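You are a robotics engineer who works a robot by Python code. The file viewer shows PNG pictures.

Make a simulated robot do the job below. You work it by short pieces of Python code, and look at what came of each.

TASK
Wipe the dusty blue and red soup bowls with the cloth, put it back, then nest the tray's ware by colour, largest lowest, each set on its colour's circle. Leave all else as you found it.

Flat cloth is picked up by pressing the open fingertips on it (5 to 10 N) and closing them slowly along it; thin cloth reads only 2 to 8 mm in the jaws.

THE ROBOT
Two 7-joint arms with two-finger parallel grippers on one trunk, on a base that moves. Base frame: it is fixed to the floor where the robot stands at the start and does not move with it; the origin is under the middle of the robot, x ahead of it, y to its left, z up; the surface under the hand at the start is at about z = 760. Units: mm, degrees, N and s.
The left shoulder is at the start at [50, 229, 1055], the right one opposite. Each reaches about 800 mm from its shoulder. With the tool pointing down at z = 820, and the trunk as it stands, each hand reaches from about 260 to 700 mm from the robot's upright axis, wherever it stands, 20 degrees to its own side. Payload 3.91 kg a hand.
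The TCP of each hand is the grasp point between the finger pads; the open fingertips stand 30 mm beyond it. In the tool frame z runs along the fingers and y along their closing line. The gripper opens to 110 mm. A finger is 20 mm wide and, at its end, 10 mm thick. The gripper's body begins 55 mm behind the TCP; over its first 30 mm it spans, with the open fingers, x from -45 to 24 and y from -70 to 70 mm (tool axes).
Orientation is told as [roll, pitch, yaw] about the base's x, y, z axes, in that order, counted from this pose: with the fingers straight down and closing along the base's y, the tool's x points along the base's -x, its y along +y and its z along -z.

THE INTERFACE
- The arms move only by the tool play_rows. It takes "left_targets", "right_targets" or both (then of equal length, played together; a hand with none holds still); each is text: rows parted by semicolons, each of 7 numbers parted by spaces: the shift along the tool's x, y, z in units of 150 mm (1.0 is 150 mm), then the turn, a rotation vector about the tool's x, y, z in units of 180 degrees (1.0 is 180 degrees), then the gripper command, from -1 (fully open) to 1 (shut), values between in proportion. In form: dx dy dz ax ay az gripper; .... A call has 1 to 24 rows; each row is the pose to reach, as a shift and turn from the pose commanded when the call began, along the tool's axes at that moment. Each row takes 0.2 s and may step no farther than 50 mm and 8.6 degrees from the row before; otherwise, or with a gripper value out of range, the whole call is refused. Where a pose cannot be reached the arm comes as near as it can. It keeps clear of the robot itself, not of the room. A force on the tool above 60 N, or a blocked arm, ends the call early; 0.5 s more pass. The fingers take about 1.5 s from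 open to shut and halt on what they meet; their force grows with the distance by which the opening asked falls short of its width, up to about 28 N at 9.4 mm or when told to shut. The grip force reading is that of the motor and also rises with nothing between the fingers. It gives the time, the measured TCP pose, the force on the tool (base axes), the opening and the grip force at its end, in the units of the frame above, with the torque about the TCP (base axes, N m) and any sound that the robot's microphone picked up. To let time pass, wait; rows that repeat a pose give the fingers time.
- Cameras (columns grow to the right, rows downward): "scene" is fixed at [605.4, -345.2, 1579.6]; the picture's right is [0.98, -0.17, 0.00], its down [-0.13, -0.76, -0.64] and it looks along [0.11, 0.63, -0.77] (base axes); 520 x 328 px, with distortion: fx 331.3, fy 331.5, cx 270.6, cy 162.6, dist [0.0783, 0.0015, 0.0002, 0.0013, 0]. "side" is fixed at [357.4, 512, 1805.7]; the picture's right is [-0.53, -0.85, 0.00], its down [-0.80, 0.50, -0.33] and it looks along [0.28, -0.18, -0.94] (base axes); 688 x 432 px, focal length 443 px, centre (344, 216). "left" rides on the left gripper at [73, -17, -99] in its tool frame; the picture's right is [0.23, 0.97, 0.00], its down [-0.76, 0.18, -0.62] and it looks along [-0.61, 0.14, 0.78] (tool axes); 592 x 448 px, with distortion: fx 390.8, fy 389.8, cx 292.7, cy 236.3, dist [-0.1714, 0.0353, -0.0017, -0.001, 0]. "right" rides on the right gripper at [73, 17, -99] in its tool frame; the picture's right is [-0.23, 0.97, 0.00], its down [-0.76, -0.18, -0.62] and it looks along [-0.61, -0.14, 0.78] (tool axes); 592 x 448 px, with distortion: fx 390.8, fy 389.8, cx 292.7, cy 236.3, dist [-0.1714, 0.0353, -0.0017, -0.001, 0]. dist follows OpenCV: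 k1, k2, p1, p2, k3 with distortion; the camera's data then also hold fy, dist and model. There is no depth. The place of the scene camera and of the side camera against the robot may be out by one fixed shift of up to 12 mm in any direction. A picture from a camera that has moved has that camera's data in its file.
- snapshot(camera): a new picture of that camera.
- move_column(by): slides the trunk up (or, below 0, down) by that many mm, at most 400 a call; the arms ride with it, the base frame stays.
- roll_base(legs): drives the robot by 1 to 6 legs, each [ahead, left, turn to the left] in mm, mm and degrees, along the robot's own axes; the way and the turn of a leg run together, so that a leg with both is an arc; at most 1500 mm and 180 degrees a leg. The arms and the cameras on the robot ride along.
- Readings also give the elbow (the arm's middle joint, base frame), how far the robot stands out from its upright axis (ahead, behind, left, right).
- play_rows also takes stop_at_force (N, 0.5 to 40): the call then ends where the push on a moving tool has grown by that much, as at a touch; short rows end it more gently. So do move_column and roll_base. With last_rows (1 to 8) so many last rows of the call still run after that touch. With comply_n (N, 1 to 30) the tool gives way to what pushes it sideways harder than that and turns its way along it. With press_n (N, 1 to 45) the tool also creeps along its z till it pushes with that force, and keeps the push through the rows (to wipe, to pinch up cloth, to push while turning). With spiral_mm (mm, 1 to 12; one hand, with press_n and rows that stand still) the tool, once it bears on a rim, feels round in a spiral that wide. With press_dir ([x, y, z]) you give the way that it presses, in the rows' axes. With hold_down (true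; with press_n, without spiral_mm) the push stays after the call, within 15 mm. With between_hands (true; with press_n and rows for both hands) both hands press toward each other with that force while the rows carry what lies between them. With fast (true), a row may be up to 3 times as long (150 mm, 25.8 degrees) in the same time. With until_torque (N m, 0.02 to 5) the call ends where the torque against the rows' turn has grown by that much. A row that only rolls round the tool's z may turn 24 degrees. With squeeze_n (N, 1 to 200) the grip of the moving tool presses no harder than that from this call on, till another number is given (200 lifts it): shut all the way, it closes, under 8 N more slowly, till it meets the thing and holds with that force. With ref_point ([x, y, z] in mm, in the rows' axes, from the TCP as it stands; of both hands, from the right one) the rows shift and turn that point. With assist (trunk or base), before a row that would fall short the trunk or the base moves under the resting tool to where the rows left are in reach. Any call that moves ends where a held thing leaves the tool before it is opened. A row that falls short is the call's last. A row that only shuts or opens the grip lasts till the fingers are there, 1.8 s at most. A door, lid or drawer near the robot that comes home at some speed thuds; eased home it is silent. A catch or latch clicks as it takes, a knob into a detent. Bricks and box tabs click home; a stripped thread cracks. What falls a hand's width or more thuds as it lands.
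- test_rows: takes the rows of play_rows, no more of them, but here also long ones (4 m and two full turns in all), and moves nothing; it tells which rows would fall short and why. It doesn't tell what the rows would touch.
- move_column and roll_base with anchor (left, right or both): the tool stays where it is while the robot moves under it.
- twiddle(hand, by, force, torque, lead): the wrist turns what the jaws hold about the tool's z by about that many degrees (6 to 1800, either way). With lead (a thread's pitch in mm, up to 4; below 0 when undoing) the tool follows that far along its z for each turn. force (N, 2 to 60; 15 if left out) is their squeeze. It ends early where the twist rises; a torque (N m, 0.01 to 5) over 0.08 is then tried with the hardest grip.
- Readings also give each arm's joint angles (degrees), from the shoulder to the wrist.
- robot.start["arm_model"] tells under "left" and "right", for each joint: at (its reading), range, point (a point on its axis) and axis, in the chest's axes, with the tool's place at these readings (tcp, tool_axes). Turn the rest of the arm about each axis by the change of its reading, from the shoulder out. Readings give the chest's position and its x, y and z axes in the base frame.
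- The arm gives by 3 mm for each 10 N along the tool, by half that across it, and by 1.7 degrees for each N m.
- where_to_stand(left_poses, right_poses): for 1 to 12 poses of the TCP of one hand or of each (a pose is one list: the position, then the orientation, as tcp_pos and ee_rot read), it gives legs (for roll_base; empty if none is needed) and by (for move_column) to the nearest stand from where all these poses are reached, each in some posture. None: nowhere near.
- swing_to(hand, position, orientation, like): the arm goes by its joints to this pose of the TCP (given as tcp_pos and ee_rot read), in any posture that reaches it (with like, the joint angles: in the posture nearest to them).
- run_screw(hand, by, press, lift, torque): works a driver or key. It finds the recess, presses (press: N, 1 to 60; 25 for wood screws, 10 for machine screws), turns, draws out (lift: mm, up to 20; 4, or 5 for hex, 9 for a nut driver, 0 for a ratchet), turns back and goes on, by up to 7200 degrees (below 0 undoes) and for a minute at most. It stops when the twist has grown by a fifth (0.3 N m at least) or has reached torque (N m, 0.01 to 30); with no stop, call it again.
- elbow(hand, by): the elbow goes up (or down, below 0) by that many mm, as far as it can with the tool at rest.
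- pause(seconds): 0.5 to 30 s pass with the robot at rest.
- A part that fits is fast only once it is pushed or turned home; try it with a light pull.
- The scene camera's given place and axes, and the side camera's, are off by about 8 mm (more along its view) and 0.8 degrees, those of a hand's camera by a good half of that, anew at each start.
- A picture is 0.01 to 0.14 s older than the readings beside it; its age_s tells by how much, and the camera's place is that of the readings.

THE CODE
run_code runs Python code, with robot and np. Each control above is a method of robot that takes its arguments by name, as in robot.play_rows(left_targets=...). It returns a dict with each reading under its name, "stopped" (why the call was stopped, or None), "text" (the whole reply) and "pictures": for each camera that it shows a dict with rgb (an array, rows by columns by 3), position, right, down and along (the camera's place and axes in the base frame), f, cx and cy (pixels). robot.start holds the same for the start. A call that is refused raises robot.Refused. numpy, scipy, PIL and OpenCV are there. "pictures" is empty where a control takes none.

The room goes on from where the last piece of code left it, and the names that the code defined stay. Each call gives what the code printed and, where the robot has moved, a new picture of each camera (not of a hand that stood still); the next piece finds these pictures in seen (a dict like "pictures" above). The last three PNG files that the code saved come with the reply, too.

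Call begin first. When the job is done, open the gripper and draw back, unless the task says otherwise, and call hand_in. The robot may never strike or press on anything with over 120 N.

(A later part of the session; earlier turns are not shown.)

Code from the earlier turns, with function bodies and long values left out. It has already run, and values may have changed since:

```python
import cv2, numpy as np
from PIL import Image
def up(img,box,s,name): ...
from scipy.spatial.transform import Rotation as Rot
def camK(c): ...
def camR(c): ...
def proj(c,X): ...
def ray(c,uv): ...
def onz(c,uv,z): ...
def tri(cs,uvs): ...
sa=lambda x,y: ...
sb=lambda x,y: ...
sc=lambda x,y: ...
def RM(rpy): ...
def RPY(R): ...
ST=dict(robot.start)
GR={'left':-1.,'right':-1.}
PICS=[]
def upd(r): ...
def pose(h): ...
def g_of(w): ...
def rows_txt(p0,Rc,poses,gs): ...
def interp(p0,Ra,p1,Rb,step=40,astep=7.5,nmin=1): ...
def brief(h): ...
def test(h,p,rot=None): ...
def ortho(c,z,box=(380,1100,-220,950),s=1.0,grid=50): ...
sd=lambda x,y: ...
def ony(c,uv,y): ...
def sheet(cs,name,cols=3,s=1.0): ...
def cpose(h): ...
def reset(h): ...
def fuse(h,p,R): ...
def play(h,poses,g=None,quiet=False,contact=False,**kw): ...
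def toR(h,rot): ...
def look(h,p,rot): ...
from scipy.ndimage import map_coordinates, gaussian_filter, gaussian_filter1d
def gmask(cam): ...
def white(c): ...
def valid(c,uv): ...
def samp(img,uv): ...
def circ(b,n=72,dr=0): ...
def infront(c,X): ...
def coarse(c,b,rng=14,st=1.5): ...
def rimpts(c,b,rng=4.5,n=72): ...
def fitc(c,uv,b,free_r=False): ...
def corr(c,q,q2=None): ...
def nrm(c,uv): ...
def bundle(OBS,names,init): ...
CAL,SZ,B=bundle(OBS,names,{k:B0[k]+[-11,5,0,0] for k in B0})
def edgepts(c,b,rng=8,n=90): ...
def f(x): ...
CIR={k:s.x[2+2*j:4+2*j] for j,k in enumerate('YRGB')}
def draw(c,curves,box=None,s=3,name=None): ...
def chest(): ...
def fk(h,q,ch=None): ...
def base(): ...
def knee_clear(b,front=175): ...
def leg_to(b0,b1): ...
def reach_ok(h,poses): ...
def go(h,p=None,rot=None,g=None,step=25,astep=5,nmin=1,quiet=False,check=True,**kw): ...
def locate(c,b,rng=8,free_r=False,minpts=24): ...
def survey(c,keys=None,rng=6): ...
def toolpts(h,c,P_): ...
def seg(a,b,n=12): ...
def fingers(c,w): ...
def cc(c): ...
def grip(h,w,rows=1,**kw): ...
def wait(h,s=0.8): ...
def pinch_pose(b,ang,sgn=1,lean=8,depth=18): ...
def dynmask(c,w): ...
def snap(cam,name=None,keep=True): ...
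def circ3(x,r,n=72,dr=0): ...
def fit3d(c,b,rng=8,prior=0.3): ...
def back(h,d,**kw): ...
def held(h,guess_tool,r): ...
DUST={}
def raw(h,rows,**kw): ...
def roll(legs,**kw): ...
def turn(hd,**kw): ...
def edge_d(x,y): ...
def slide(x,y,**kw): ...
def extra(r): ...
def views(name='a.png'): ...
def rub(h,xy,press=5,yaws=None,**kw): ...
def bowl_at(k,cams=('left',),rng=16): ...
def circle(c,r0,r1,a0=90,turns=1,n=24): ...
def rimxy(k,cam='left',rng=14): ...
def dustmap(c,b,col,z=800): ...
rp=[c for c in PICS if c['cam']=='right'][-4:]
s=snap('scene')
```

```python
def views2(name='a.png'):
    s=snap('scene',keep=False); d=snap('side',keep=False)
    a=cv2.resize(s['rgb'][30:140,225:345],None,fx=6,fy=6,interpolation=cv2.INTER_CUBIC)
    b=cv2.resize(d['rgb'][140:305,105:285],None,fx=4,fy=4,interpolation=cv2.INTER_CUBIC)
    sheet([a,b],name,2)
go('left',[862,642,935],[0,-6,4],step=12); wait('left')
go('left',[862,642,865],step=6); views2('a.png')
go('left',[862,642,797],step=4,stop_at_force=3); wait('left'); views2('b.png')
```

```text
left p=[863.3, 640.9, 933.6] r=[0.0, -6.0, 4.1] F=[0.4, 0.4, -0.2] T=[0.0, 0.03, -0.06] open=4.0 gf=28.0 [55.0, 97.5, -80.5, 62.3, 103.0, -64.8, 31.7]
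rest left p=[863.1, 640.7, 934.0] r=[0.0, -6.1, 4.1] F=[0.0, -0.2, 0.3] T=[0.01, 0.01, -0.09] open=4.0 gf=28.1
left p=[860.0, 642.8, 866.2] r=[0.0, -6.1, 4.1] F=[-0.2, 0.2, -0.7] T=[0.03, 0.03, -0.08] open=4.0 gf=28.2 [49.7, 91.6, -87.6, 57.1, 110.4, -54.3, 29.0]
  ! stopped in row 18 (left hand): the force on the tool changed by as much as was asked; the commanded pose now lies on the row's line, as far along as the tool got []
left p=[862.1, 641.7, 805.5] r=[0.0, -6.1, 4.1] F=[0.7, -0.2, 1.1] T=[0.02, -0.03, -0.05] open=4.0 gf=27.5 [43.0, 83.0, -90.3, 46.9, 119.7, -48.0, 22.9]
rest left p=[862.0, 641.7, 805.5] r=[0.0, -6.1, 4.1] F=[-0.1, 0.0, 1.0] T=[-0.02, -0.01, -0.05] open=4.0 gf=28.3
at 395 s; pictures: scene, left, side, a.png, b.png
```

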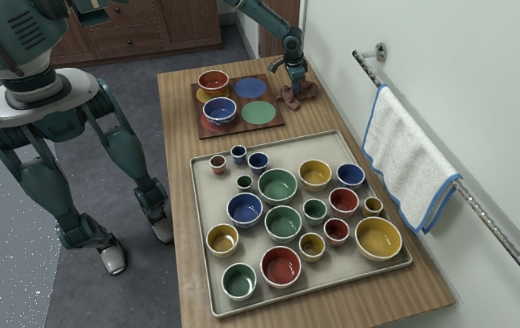

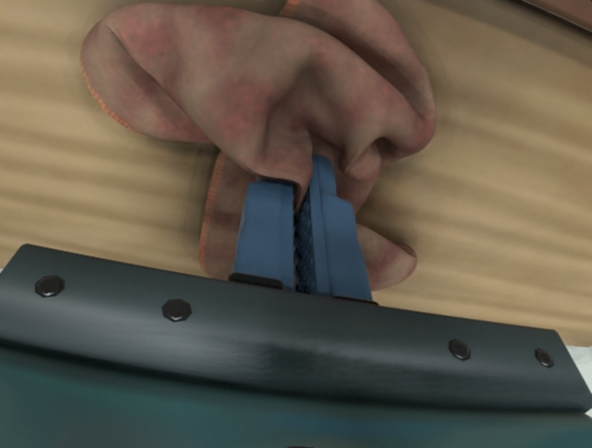

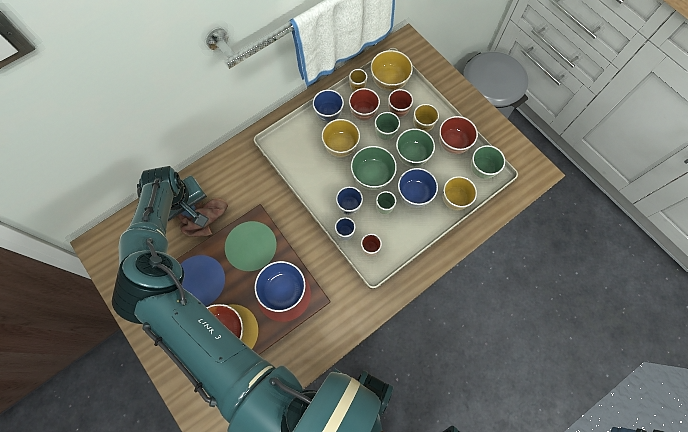

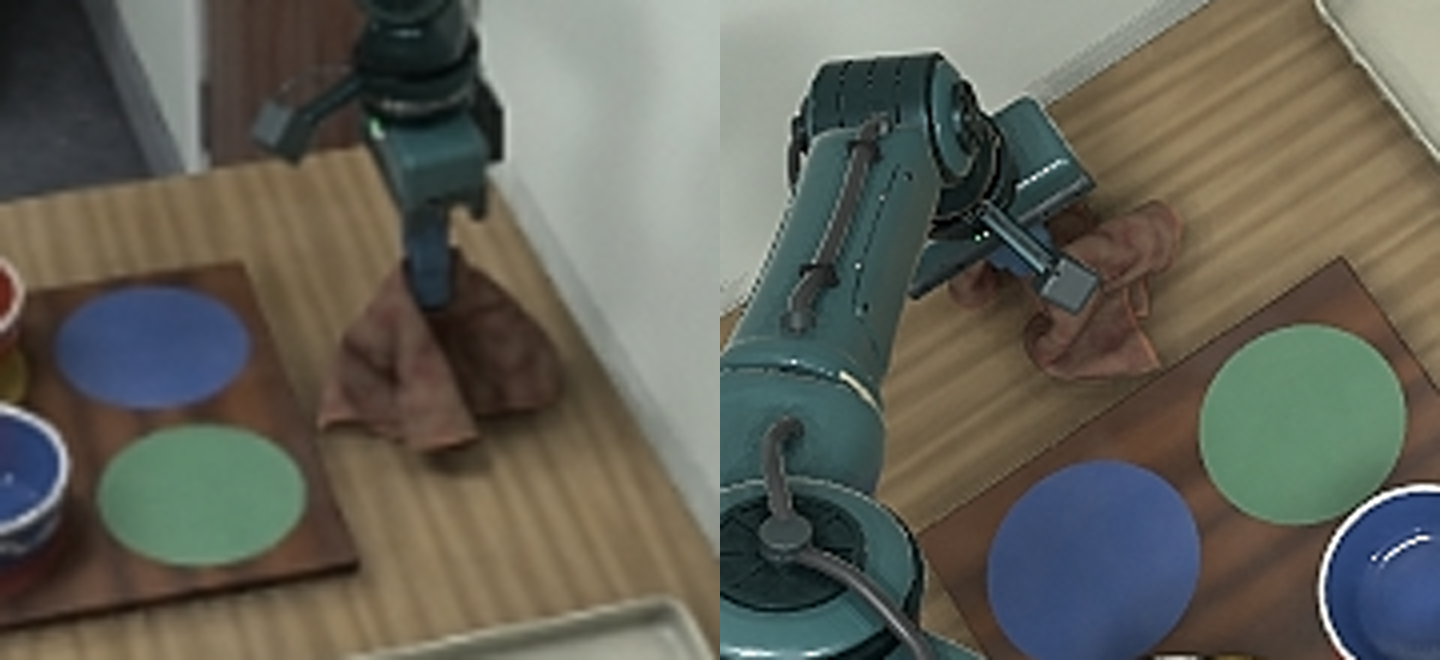

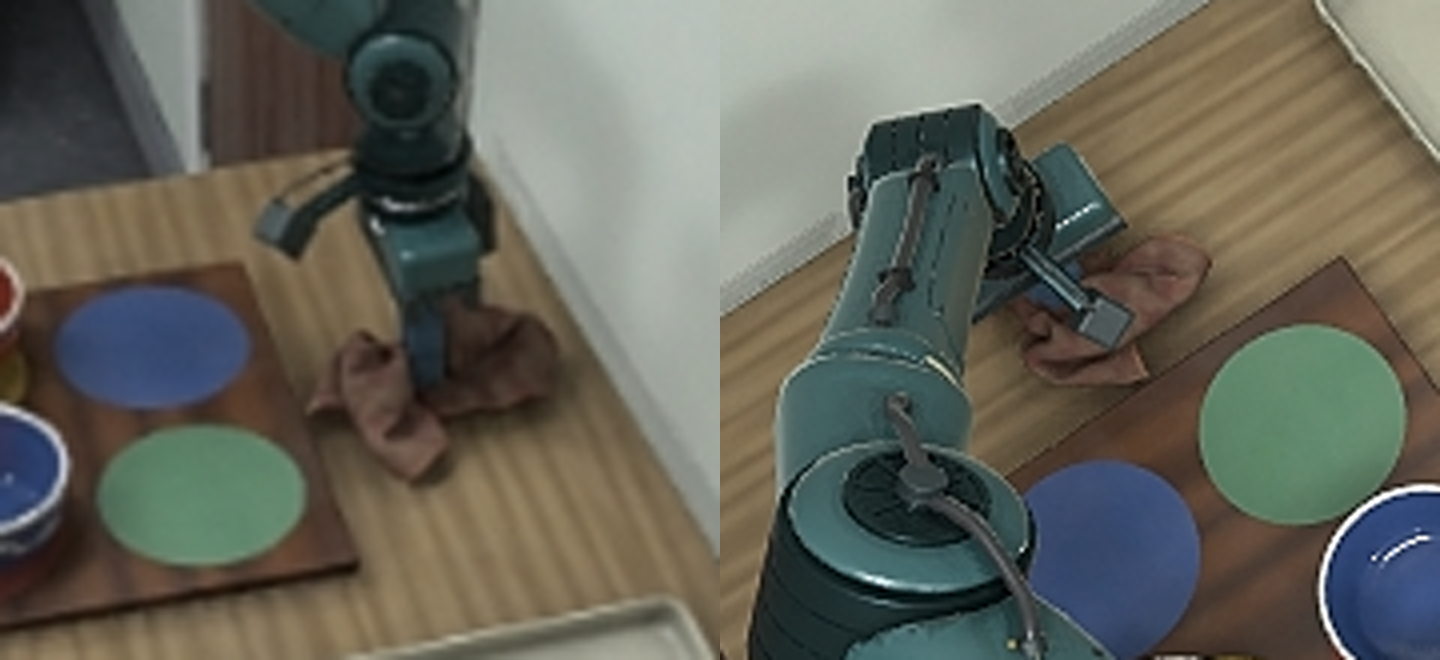

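```python
rows=[[0]*6+[1]]*2+[[0]*6+[g] for g in np.linspace(1,-0.9,20)[1:]]+[[0]*6+[-0.9]]*2
raw('left',rows,press_n=2)
p,R=cpose('left')
go('left',p+[0,0,60],step=6); reset('left')
go('left',[800,642,950],[0,-4,4],g=-1); wait('left')
go('left',[650,500,980],[0,0,0]); views2('a.png')
```

```text
None [] left p=[861.6, 641.4, 804.3] r=[0.2, -5.9, 4.0] F=[0.2, -0.2, 1.3] T=[0.05, 0.02, 0.02] open=104.0 gf=0.1
left p=[862.1, 641.5, 862.7] r=[0.1, -5.9, 4.0] F=[-0.5, -0.1, 0.0] T=[-0.01, 0.0, -0.01] open=104.1 gf=0.0 [47.5, 90.9, -85.6, 55.9, 110.9, -54.5, 28.3]
left p=[799.5, 643.5, 949.9] r=[-0.2, -4.1, 4.0] F=[-0.6, 0.4, -0.1] T=[-0.01, 0.02, 0.0] open=109.7 gf=0.0 [48.6, 109.1, -78.7, 82.5, 105.1, -61.0, 40.0]
rest left p=[799.6, 643.7, 949.7] r=[-0.3, -4.0, 4.1] F=[0.3, -0.6, 0.7] T=[0.02, -0.01, -0.01] open=109.7 gf=0.1
left p=[648.8, 501.4, 979.9] r=[0.2, -0.1, 0.3] F=[0.2, -0.5, -0.1] T=[0.0, -0.02, 0.02] open=109.7 gf=0.1 [48.0, 106.4, -63.4, 115.9, 93.8, -72.7, 75.9]
at 406 s; pictures: scene, left, side, a.png
```

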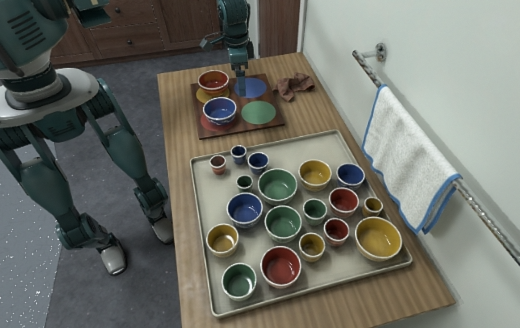

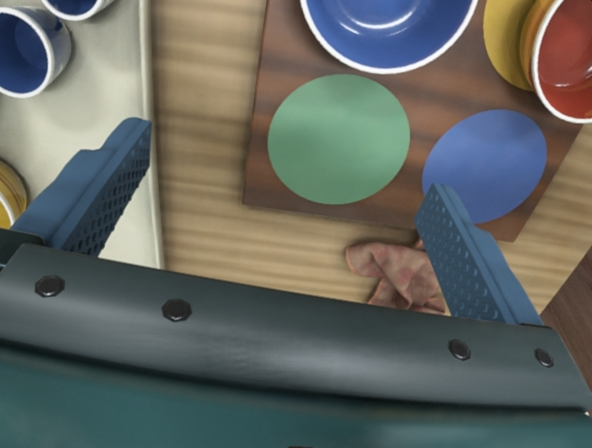

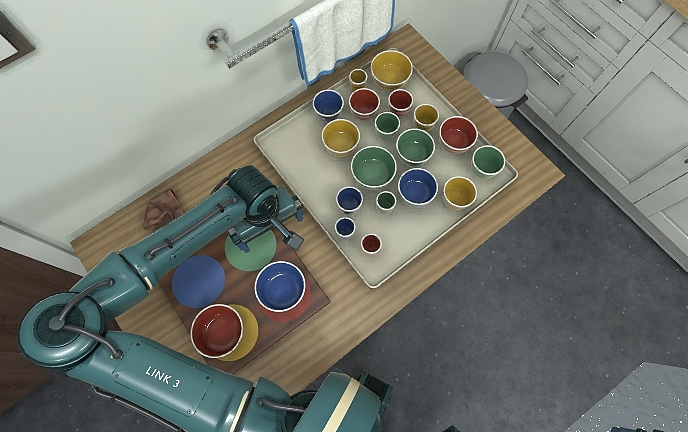

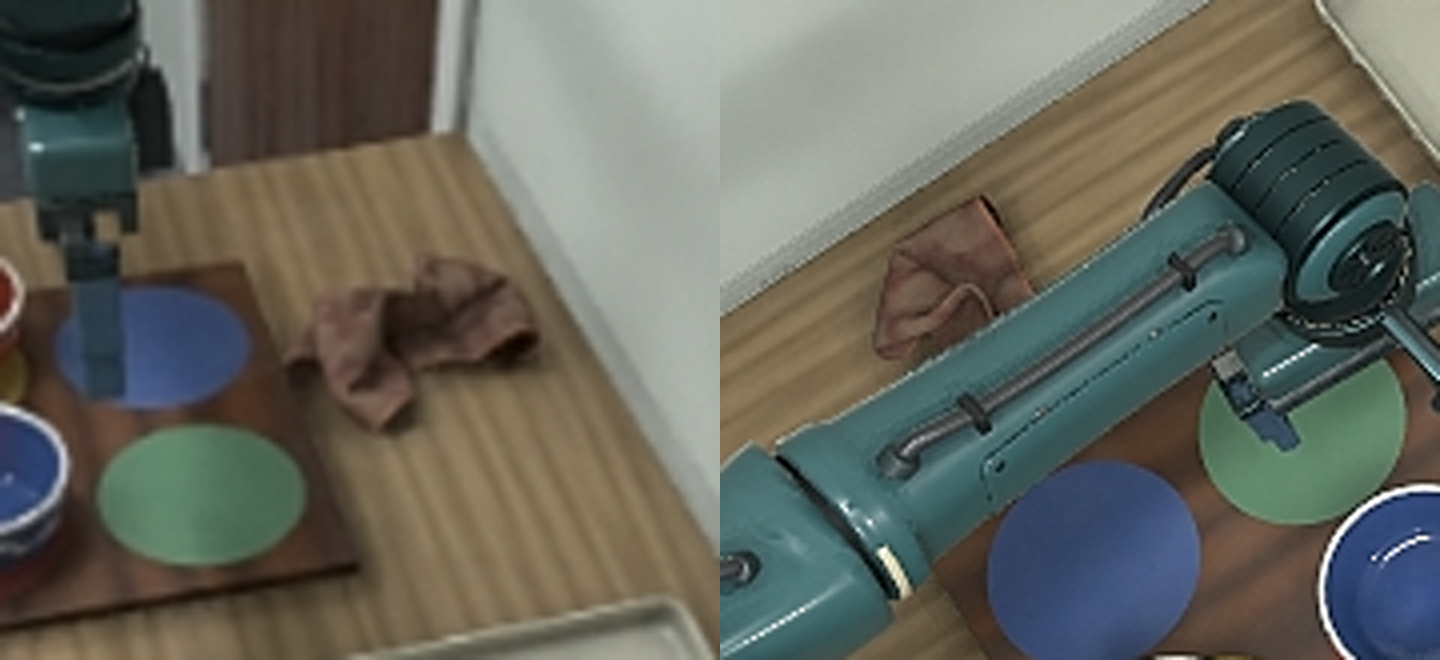

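```python
c=look('left',[820,665,950],[0,0,0])
def cloth_view(c,name='a.png',z=772):
    im=ortho(cc(c),z,(700,1010,480,820),3,50)
    for a,b in zip([(974,532),(957,768),(722,752),(738,516)],[(957,768),(722,752),(738,516),(974,532)]):
        cv2.line(im,(int((820-a[1])*3),int((1010-a[0])*3)),(int((820-b[1])*3),int((1010-b[0])*3)),(0,255,255),1)
    cv2.drawMarker(im,(int((820-642)*3),int((1010-848)*3)),(0,255,255))
    Image.fromarray(im).save(name)
cloth_view(c)
```

```text
left p=[818.2, 665.1, 949.5] r=[0.1, 0.0, 0.2] F=[-0.2, 0.1, -0.5] T=[-0.01, 0.01, 0.0] open=109.7 gf=0.2
at 409 s; pictures: scene, left, side, a.png
```

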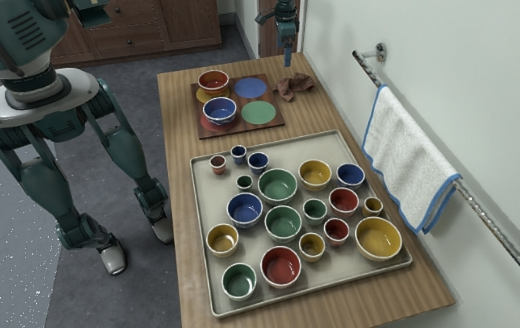

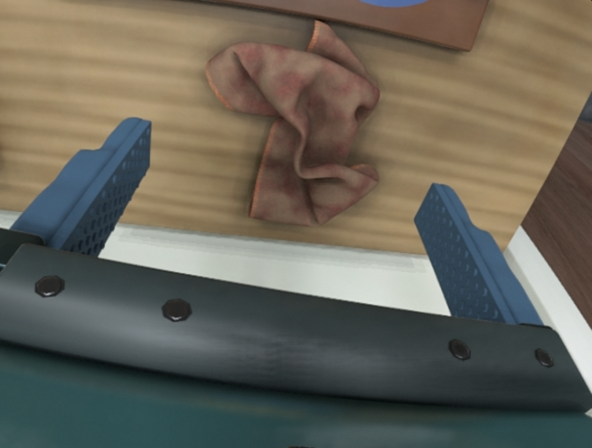

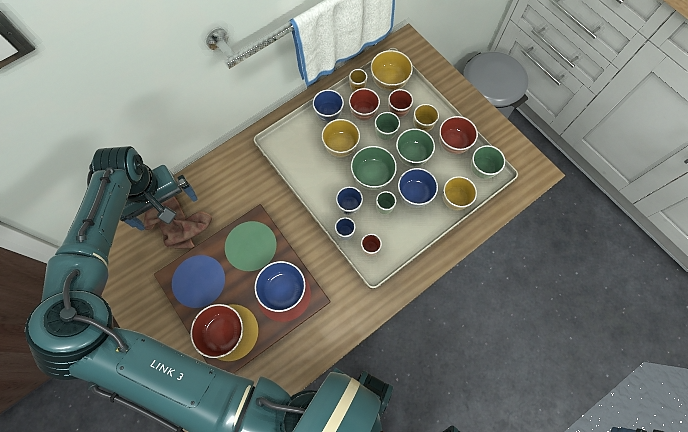

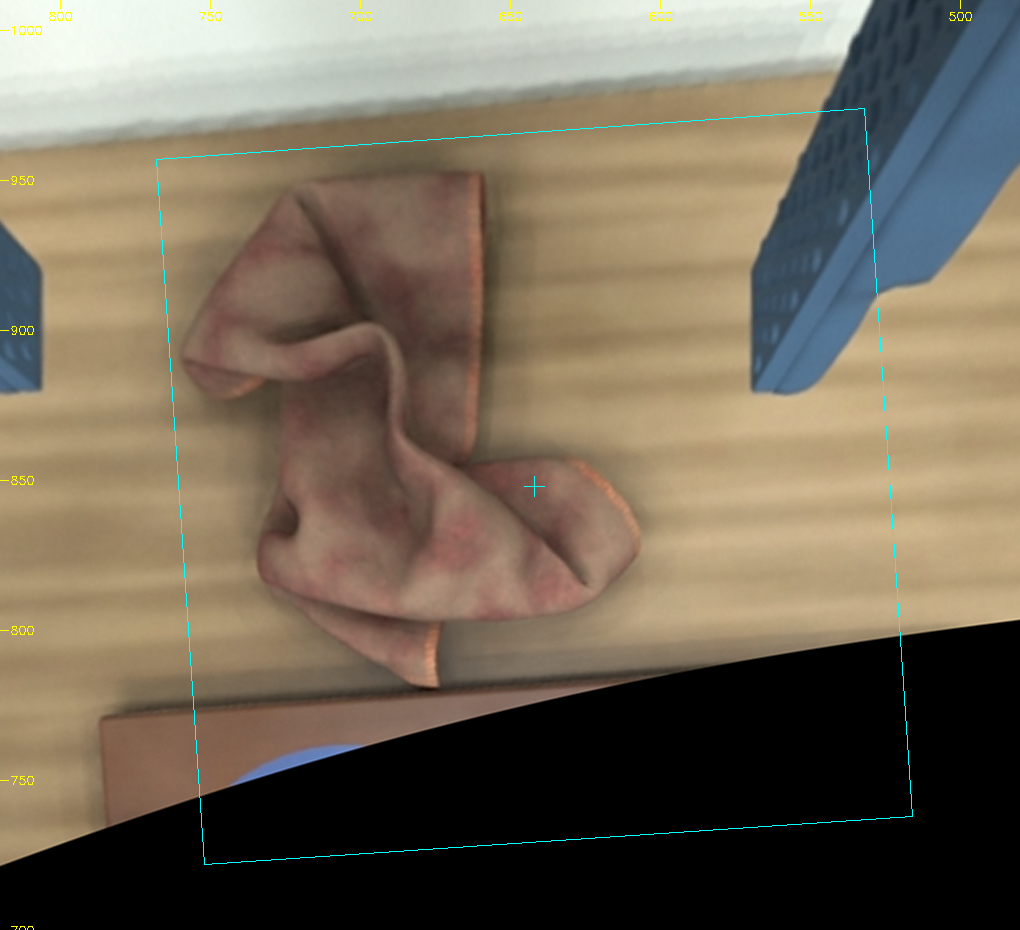

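```python
def drag(a,b,rot=(0,-4,4),w=14,press=3,z0=845):
    go('left',[a[0],a[1],z0+20],rot,g=g_of(w),quiet=True)
    go('left',[a[0],a[1],z0-15],step=10,quiet=True)
    go('left',[a[0],a[1],788],step=2.5,stop_at_force=2.5)
    p0,R=cpose('left'); n=int(np.clip(np.linalg.norm(np.subtract(b,a))/5,6,20))
    ps=[(p0,R)]*2+[(np.array([*(np.array(a)+(np.array(b)-np.array(a))*t),p0[2]]),R) for t in np.arange(1,n+1)/n]
    r=upd(robot.play_rows(left_targets=rows_txt(p0,R,ps,[GR['left']]*len(ps)),press_n=press)); reset('left'); print(r['stopped'],extra(r),brief('left'))
    p0,R=cpose('left'); go('left',p0+[0,0,60],step=8,quiet=True); reset('left')
drag([838,630],[838,565])
go('left',[830,620,920],quiet=True,g=-1)
c=look('left',[815,645,950],[0,0,0]); cloth_view(c)
```

```text
! stopped in row 15 (left hand): the force on the tool changed by as much as was asked; the commanded pose now lies on the row's line, as far along as the tool got []
left p=[838.4, 629.2, 799.1] r=[0.0, -4.0, 4.0] F=[0.9, -0.7, 1.1] T=[0.03, 0.0, -0.04] open=13.4 gf=0.1 [40.4, 84.7, -87.4, 53.7, 116.5, -47.5, 28.2]
None [] left p=[838.4, 566.2, 795.1] r=[0.0, -4.0, 4.0] F=[-0.6, 0.7, 2.6] T=[0.05, 0.03, 0.0] open=13.6 gf=0.9
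left p=[815.6, 644.9, 950.8] r=[-0.1, 0.3, -0.1] F=[-0.6, -0.1, 0.2] T=[-0.03, -0.01, -0.02] open=110.0 gf=0.1
at 423 s; pictures: scene, left, side, a.png
```

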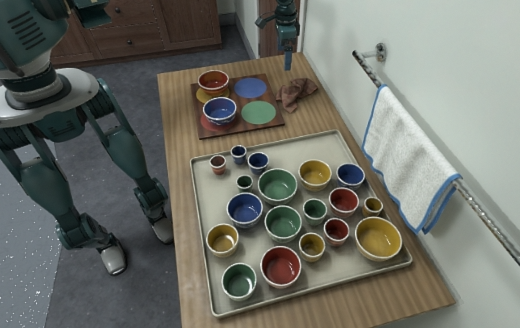

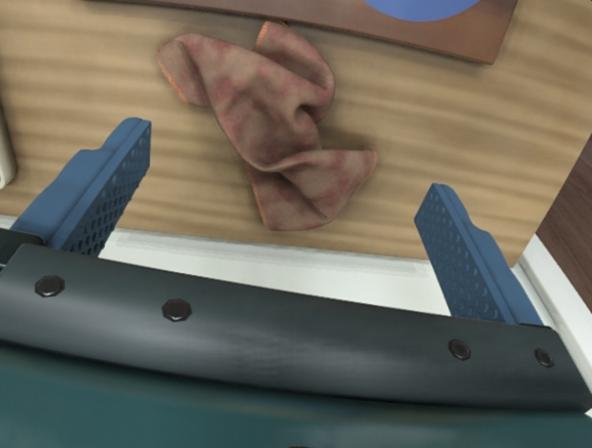

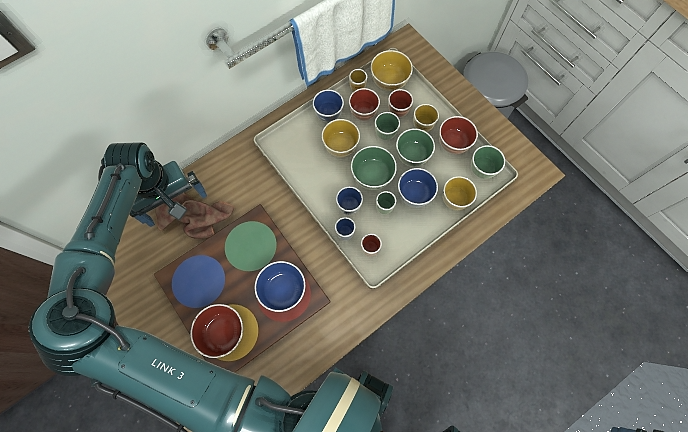

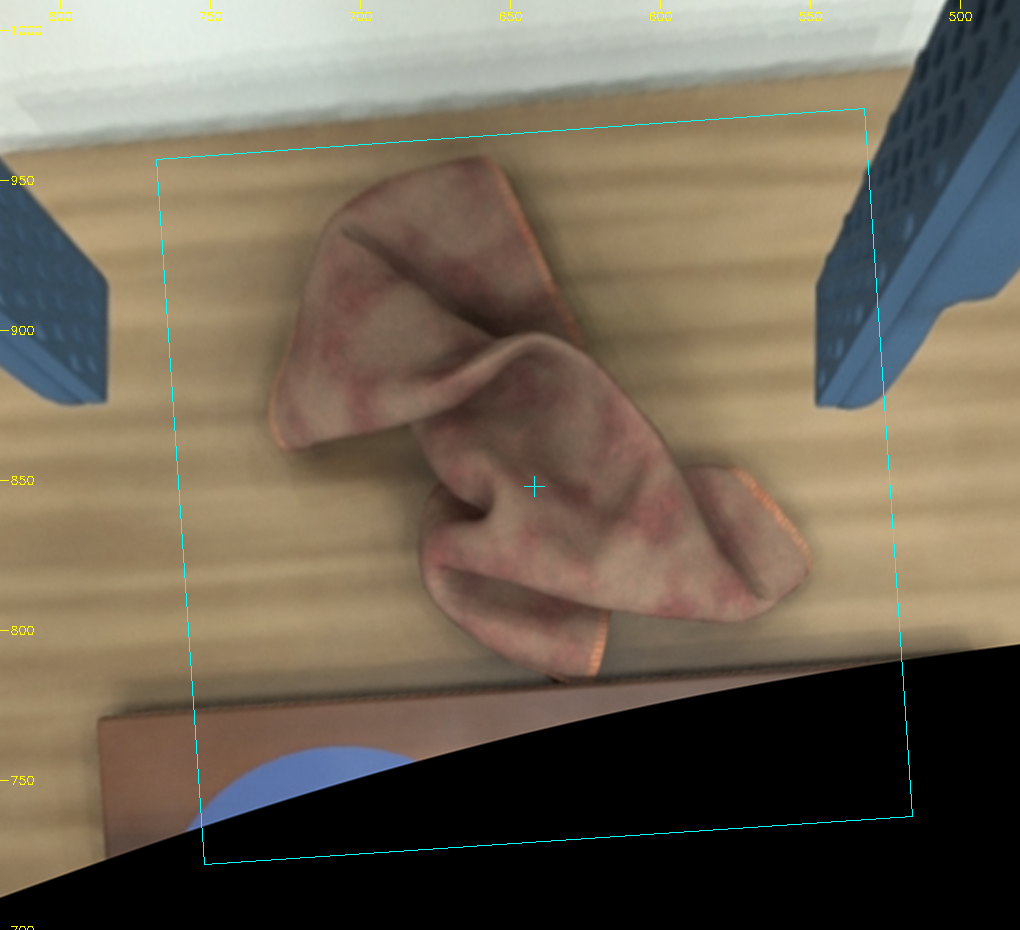

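```python
print(test('left',[912,655,790],[0,-18,4]))
drag([908,652],[906,607],rot=(0,-18,4))
go('left',[850,620,920],[0,-8,0],quiet=True,g=-1)
c=look('left',[815,645,950],[0,0,0]); cloth_view(c)
```

```text
every row is in reach
  ! stopped in row 16 (left hand): the force on the tool changed by as much as was asked; the commanded pose now lies on the row's line, as far along as the tool got []
left p=[908.5, 653.1, 798.2] r=[0.0, -18.0, 3.7] F=[-0.1, -0.1, 1.9] T=[0.04, 0.02, -0.02] open=13.5 gf=0.0 [38.1, 78.2, -86.7, 37.5, 118.9, -37.8, 20.2]
None [] left p=[905.8, 607.4, 797.2] r=[0.1, -18.0, 3.7] F=[0.4, 1.0, 2.6] T=[0.06, -0.02, 0.0] open=13.9 gf=0.4
left p=[814.6, 643.9, 946.6] r=[-0.1, 0.0, 0.1] F=[0.5, 0.1, -0.3] T=[-0.01, -0.01, 0.02] open=109.5 gf=0.1
at 437 s; pictures: scene, side, a.png
```

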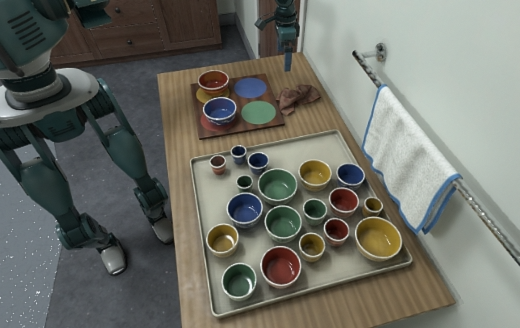

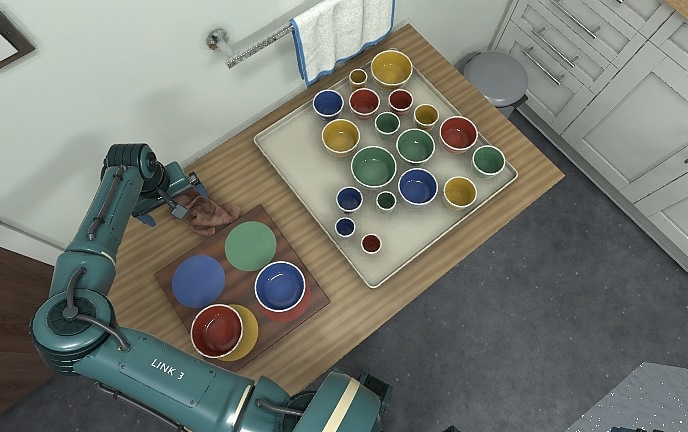

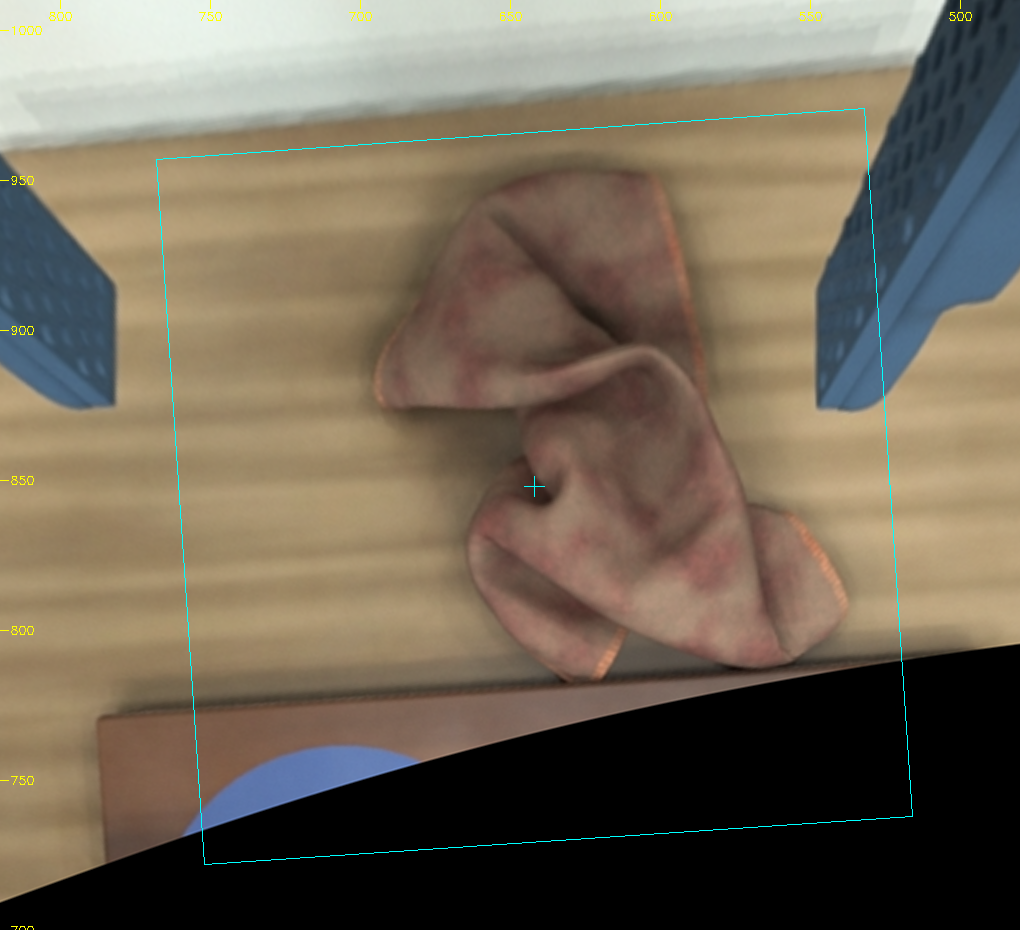

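```python
drag([828,642],[830,678])
go('left',[830,660,920],[0,-2,0],quiet=True,g=-1)
c=look('left',[812,645,950],[0,0,0]); cloth_view(c)
```

```text
! stopped in row 14 (left hand): the force on the tool changed by as much as was asked; the commanded pose now lies on the row's line, as far along as the tool got []
left p=[828.4, 643.3, 802.5] r=[0.2, -3.7, 4.0] F=[0.1, 0.2, 1.3] T=[-0.01, -0.01, -0.02] open=14.4 gf=0.1 [43.6, 87.6, -93.1, 57.7, 117.9, -45.6, 28.1]
None [] left p=[830.1, 675.8, 798.0] r=[0.1, -3.6, 3.8] F=[0.4, -0.4, 1.1] T=[-0.03, 0.01, 0.02] open=14.4 gf=0.5
left p=[811.4, 647.2, 948.5] r=[0.1, 0.1, 0.0] F=[0.1, -0.5, -0.1] T=[-0.07, -0.03, 0.01] open=109.8 gf=0.0
at 450 s; pictures: scene, side, a.png
```

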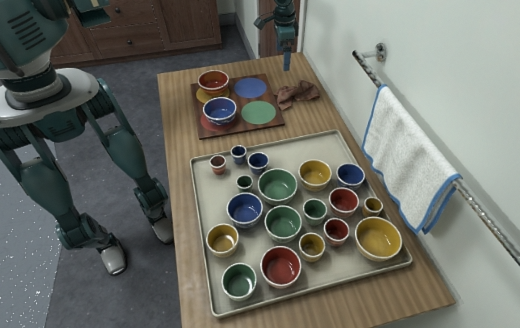

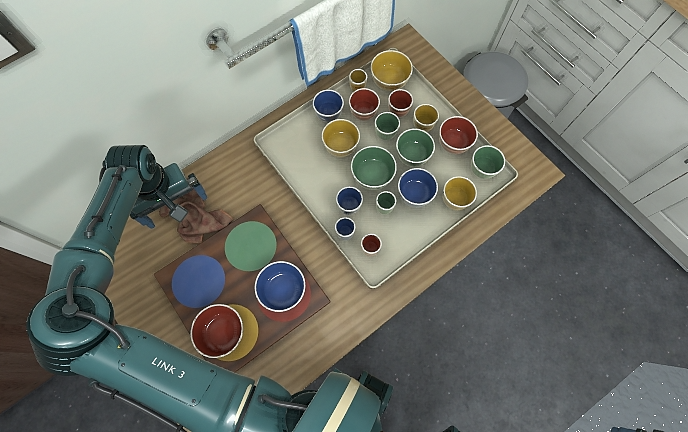

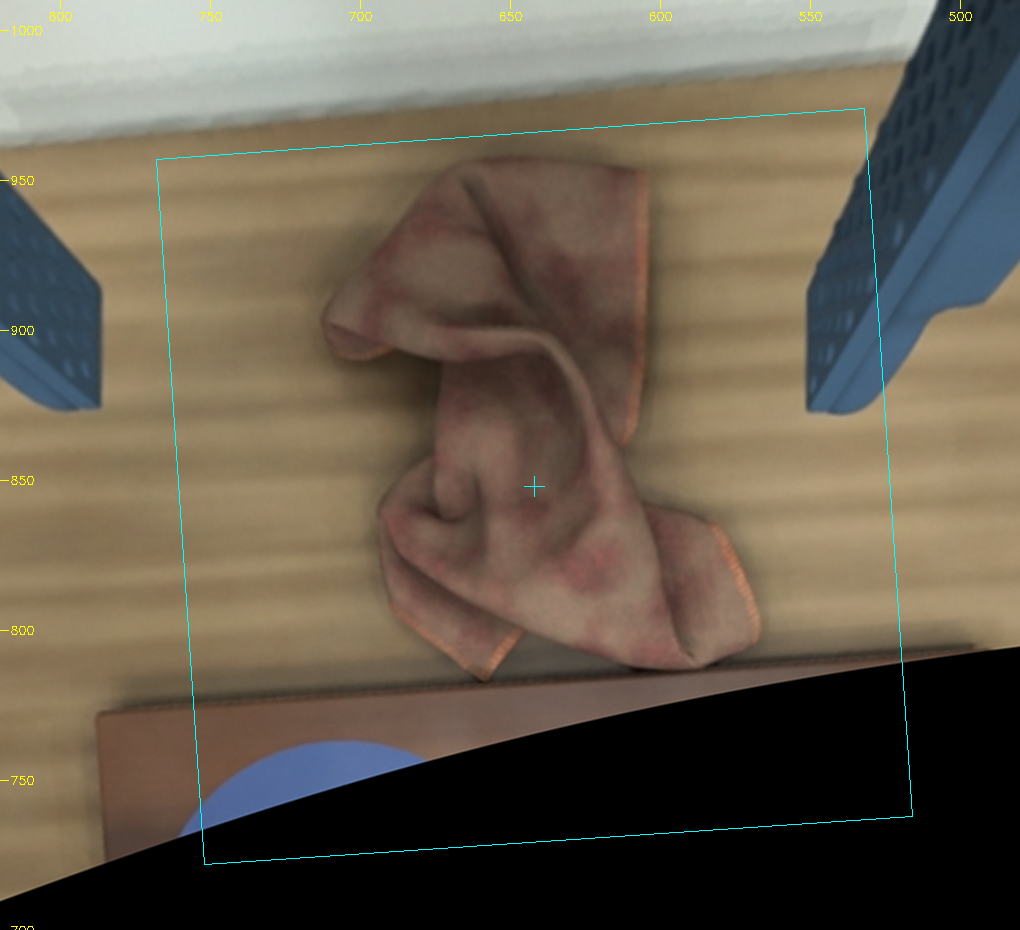

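```python
go('left',[620,520,1000],[0,0,-20],quiet=True)
slide(55,545); slide(85,190); turn(-44); slide(110,190)
print(brief('left'),ST['left_joint angles']); print(brief('right'))
c=snap('left'); survey(c,[k for k in B if k not in('B5','R5')])
```

```text
base [ 55.6 544.6 -64.1] knee clear 94.0 None [] 1204.8
base [ 88.3 188.1 -63.7] knee clear 93.0 None [] 1205.8
base [ 88.2 188.  -43.6] knee clear 73.0 None [] 1205.8
base [110.8 188.8 -43.6] knee clear 50.0 None [] 1205.0
left p=[626.2, 355.7, 999.5] r=[0.1, 0.2, 0.5] F=[-0.4, -0.2, -0.1] T=[-0.01, 0.01, 0.01] open=109.8 gf=0.1 [45.8, 113.9, -61.4, 123.5, 97.2, -70.5, 56.9]
right p=[141.9, -211.2, 999.2] r=[0.0, -0.1, -43.3] F=[0.3, 1.0, 0.6] T=[0.01, 0.0, 0.01] open=109.8 gf=0.0
  B2 [-0.9 -0.9] dr -0.09 68 0.11
  B1 [-0.6 -0.9] dr -0.04 72 0.08
  G1 [-0.8 -0.8] dr -0.0 50 0.06
at 458 s; pictures: scene, right, left, side
```

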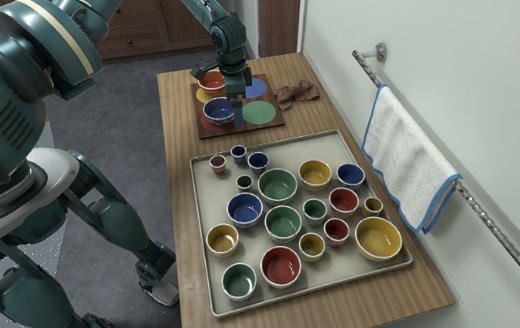

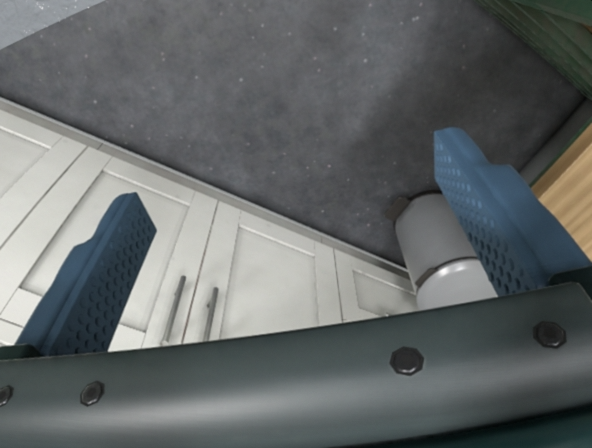

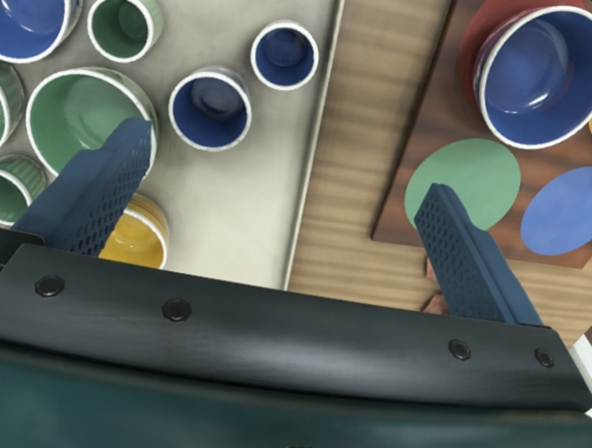

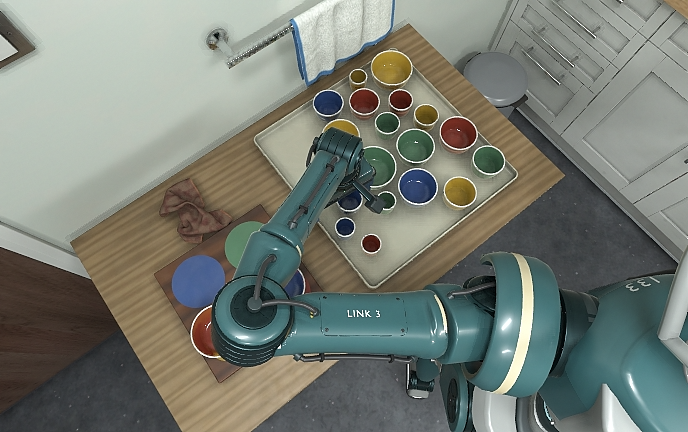

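```python
H='left'
def refine(k,p=None,rot=None,rng=5):
    c=look(H,p,rot) if p is not None else snap(H)
    r=locate(cc(c),B[k],rng,True); assert r is not None,'not seen'
    print(' ',k,'shift',(r[0][:2]-B[k][:2]).round(1),'dr',round(r[0][2]-B[k][3],2),r[1]); 
    return r[0][:2]
def pinch_pick(k,ang,sgn,zt=905,out=(0,0)):
    p,R=pinch_pose(B[k],ang,sgn,lean=11.7)
    go(H,p-R[:,2]*80,R,g=g_of(28)); go(H,p-R[:,2]*35,R,step=12,quiet=True)
    r=go(H,p,step=4,stop_at_force=3); assert not r['stopped']
    grip(H,0); assert 1<ST[H+'_opening']<6
    go(H,p+[0,0,15],step=4,quiet=True); F=wait(H); 
    go(H,[p[0]+out[0],p[1]+out[1],zt],step=12,quiet=True)
    return R.T@(B[k][:3]-p)
xy=refine('B5',[580,545,930],[0,0,0]); B['B5'][:2]=(B['B5'][:2]+xy)/2
t=pinch_pick('B5',270,-1,zt=915); print(t)
p,R=cpose(H); go(H,[*(CIR['B']-(R@t)[:2]),915]); hb=held(H,t,54.4)
```

```text
left p=[579.7, 543.8, 930.3] r=[0.0, 0.2, 0.0] F=[0.2, 0.2, -0.9] T=[-0.01, -0.01, -0.01] open=109.8 gf=0.0
  B5 shift [0.8 0.3] dr 0.19 59
left p=[576.5, 471.3, 916.7] r=[11.9, 0.0, -0.1] F=[-0.4, 0.6, 0.3] T=[-0.01, 0.01, 0.02] open=27.7 gf=0.0 [40.2, 121.6, -84.6, 126.4, 78.6, -54.3, 56.6]
left p=[576.4, 489.6, 837.6] r=[11.8, 0.0, -0.1] F=[-0.2, 0.2, -0.7] T=[-0.02, 0.0, 0.0] open=27.7 gf=0.1 [36.9, 110.8, -94.6, 117.4, 68.5, -43.6, 63.2]
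grip left p=[576.1, 489.8, 837.6] r=[11.8, 0.0, 0.0] F=[-0.7, 0.3, -0.4] T=[0.05, -0.02, 0.06] open=4.1 gf=27.2
rest left p=[575.5, 490.2, 852.5] r=[11.6, 0.0, -0.2] F=[-0.5, -0.1, -1.4] T=[-0.09, -0.04, -0.03] open=3.8 gf=28.0
[1.03850258e-14 5.26514944e+01 2.45375492e+01]
left p=[700.8, 646.8, 915.4] r=[11.5, 0.1, -0.2] F=[0.5, 0.7, -2.0] T=[-0.11, 0.05, -0.01] open=3.8 gf=28.1 [46.6, 112.4, -92.7, 77.5, 105.6, -53.9, 6.6]
held (array([703.8, 702.8, 903.1]), array([0.5, 0.2]), 42, 0.04) in tool [-2.8 52.4 23.2]
at 472 s; pictures: scene, left, side
```

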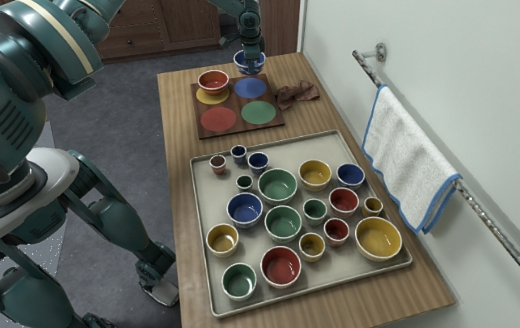

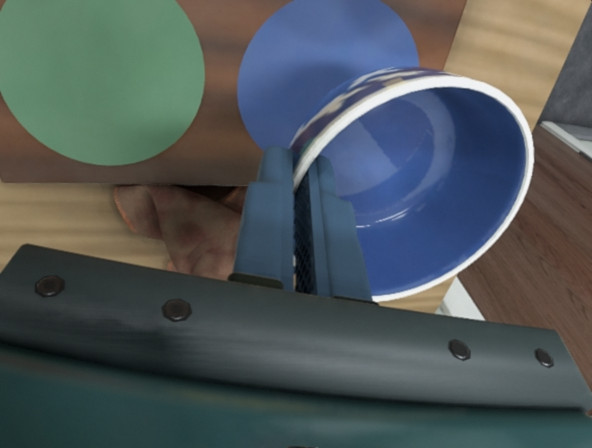

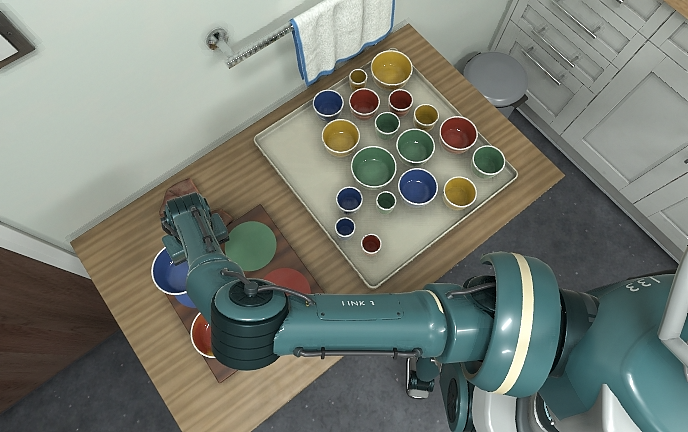

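```python
def pinch_place(k,t,xy,zrim=825.1):
    p,R=cpose(H); off=R@t
    q=np.array([xy[0],xy[1],zrim])-off
    go(H,[q[0],q[1],p[2]],quiet=True); go(H,q+[0,0,9],step=12,quiet=True)
    r=go(H,q-[0,0,6],step=1,stop_at_force=2.5); assert r['stopped']
    wait(H); grip(H,28); back(H,45,step=10,quiet=True)
    p,R=cpose(H); go(H,[p[0],p[1],920],quiet=True)
    B[k]=np.array([xy[0],xy[1],zrim,B[k][3]])
pinch_place('B5',hb[0],CIR['B'])
go(H,[640,690,930],[0,0,0],g=-1,quiet=True)
B['B5'][:2]=refine('B5',[690,705,930],[0,0,0])
B['R5'][:2]=refine('R5',[570,705,930],[0,0,0])
t=pinch_pick('R5',270,-1,zt=915)
p,R=cpose(H); go(H,[*(CIR['R']-(R@t)[:2]),915]); hb=held(H,t,54.4)
```

```text
! stopped in row 11 (left hand): the force on the tool changed by as much as was asked; the commanded pose now lies on the row's line, as far along as the tool got []
left p=[698.7, 647.4, 838.0] r=[11.8, -0.1, -0.2] F=[-0.9, 0.2, 0.6] T=[-0.01, -0.04, -0.02] open=3.8 gf=27.8 [46.1, 102.4, -104.1, 70.5, 110.7, -42.5, 5.9]
rest left p=[697.7, 648.5, 836.9] r=[11.8, -0.2, -0.3] F=[0.9, -0.3, -0.4] T=[-0.01, -0.11, -0.05] open=3.8 gf=28.6
grip left p=[697.6, 648.7, 837.0] r=[11.8, -0.2, 0.2] F=[0.0, -1.0, 0.4] T=[0.01, 0.04, -0.01] open=28.0 gf=0.0
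left p=[689.3, 705.1, 929.7] r=[0.0, 0.1, 0.2] F=[0.0, -0.2, 0.4] T=[-0.01, 0.02, 0.01] open=109.6 gf=0.2
  B5 shift [-0.9  0.9] dr 0.15 72
left p=[567.9, 704.8, 930.2] r=[0.0, 0.1, 0.2] F=[0.1, -0.2, -0.1] T=[0.01, 0.0, -0.01] open=109.6 gf=0.0
  R5 shift [2.3 1.6] dr 0.16 58
left p=[565.2, 637.1, 915.4] r=[11.8, -0.1, -0.3] F=[0.9, -0.5, 0.0] T=[0.01, 0.04, -0.01] open=38.0 gf=0.0 [37.2, 129.8, -102.0, 107.2, 99.1, -34.2, 17.7]
left p=[565.4, 652.7, 838.9] r=[11.7, -0.3, -0.4] F=[0.2, 0.4, -0.4] T=[0.01, 0.0, 0.0] open=28.3 gf=0.0 [39.3, 116.8, -113.3, 97.3, 97.6, -24.1, 20.4]
grip left p=[565.4, 652.7, 838.9] r=[11.7, -0.3, -0.4] F=[0.6, 0.3, 0.0] T=[-0.03, -0.07, 0.01] open=2.5 gf=27.8
rest left p=[564.1, 652.1, 852.8] r=[11.5, -0.1, -0.3] F=[-0.4, 0.4, -2.4] T=[-0.08, -0.01, 0.05] open=2.5 gf=28.4
left p=[565.1, 492.3, 915.3] r=[11.5, -0.1, -0.3] F=[0.0, 0.2, -2.0] T=[-0.11, -0.02, -0.02] open=2.5 gf=27.5 [27.8, 125.1, -82.4, 126.5, 80.1, -42.9, 55.6]
held (array([567.1, 548. , 903.4]), array([0.8, 0.1]), 41, 0.04) in tool [-1.7 52.2 22.8]
at 497 s; pictures: scene, left, side
```

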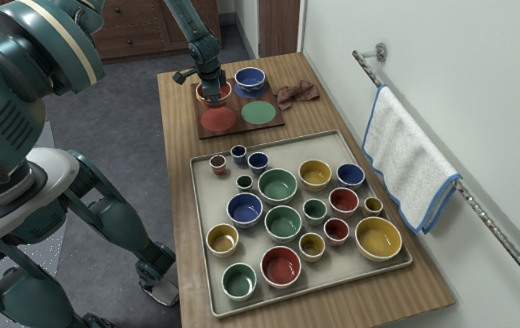

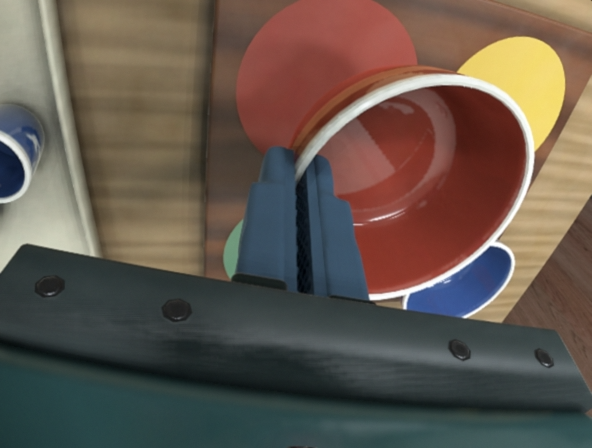

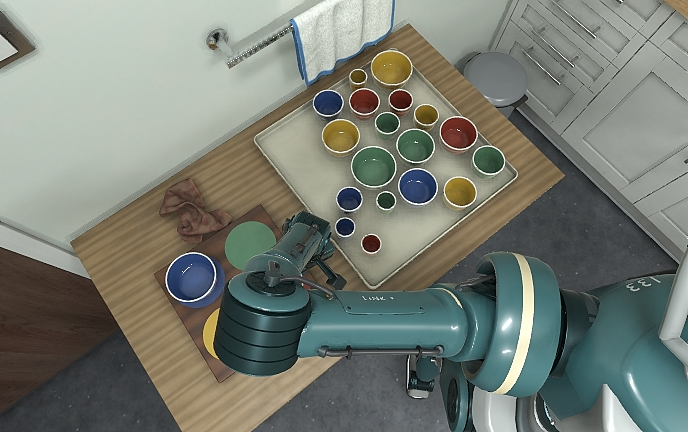

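```python
pinch_place('R5',hb[0],CIR['R'])
go(H,g=-1,quiet=True,p=[570,520,930],rot=[0,0,0])
B['R5'][:2]=refine('R5',[565,550,930],[0,0,0])
go(H,[660,330,940],[0,0,-20],quiet=True)
xy=refine('G5',[695,215,930],[0,0,-25]); B['G5'][:2]=(B['G5'][:2]+xy)/2
t=pinch_pick('G5',62,1,zt=915)
R=Rot.from_euler('z',50,degrees=True).as_matrix()@cpose(H)[1]
go(H,[*(CIR['G']-(R@t)[:2]),915],R); hb=held(H,t,54.4)
```

```text
! stopped in row 9 (left hand): the force on the tool changed by as much as was asked; the commanded pose now lies on the row's line, as far along as the tool got []
left p=[564.9, 494.8, 838.1] r=[11.5, -0.1, -0.3] F=[-1.1, -0.7, -0.6] T=[-0.09, 0.0, -0.01] open=2.5 gf=27.8 [25.9, 111.7, -88.8, 118.8, 67.0, -38.0, 67.0]
rest left p=[565.0, 494.8, 838.1] r=[11.5, -0.1, -0.3] F=[-0.3, -0.1, -1.8] T=[-0.08, 0.0, 0.03] open=2.5 gf=28.2
grip left p=[565.0, 494.9, 838.2] r=[11.5, -0.2, -0.3] F=[0.6, 0.5, -0.4] T=[-0.01, -0.02, -0.01] open=28.4 gf=0.0
left p=[563.7, 549.3, 930.8] r=[0.2, 0.2, 0.2] F=[0.1, -0.2, -0.2] T=[0.01, 0.0, 0.0] open=109.7 gf=0.0
  R5 shift [-0.4  2.1] dr 0.25 63
left p=[695.6, 213.9, 930.0] r=[0.0, 0.1, -24.9] F=[-0.5, 0.9, -0.1] T=[-0.02, 0.0, 0.01] open=109.7 gf=0.0
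  G5 shift [0.7 0.4] dr 0.27 72
left p=[748.8, 271.1, 908.3] r=[-11.5, 0.1, -27.9] F=[0.1, 0.0, -0.4] T=[0.0, -0.01, -0.02] open=28.3 gf=0.0 [30.3, 78.8, -40.4, 85.4, 92.2, -76.5, 16.1]
left p=[742.9, 256.0, 828.5] r=[-11.4, 0.1, -27.9] F=[1.1, -0.6, 0.4] T=[0.02, 0.03, 0.01] open=28.3 gf=0.2 [26.8, 70.7, -43.3, 79.5, 86.7, -69.4, 15.0]
grip left p=[741.7, 255.8, 827.7] r=[-11.7, 0.0, -27.8] F=[-0.1, 0.3, 0.1] T=[-0.01, -0.01, -0.03] open=5.1 gf=27.6
rest left p=[742.0, 255.2, 843.6] r=[-11.6, 0.0, -27.8] F=[-0.7, 0.3, -2.9] T=[0.07, -0.09, 0.01] open=5.2 gf=27.4
left p=[688.9, 611.8, 913.4] r=[-11.4, 0.4, 22.1] F=[0.2, 0.0, -2.3] T=[0.11, 0.08, -0.03] open=5.2 gf=28.4 [42.5, 114.5, -97.6, 75.6, 145.2, -48.4, -0.1]
held (array([709. , 561.9, 900.9]), array([ 0.7, -0. ]), 31, 0.03) in tool [  0.1 -50.3  22.9]
at 525 s; pictures: scene, left, side
```

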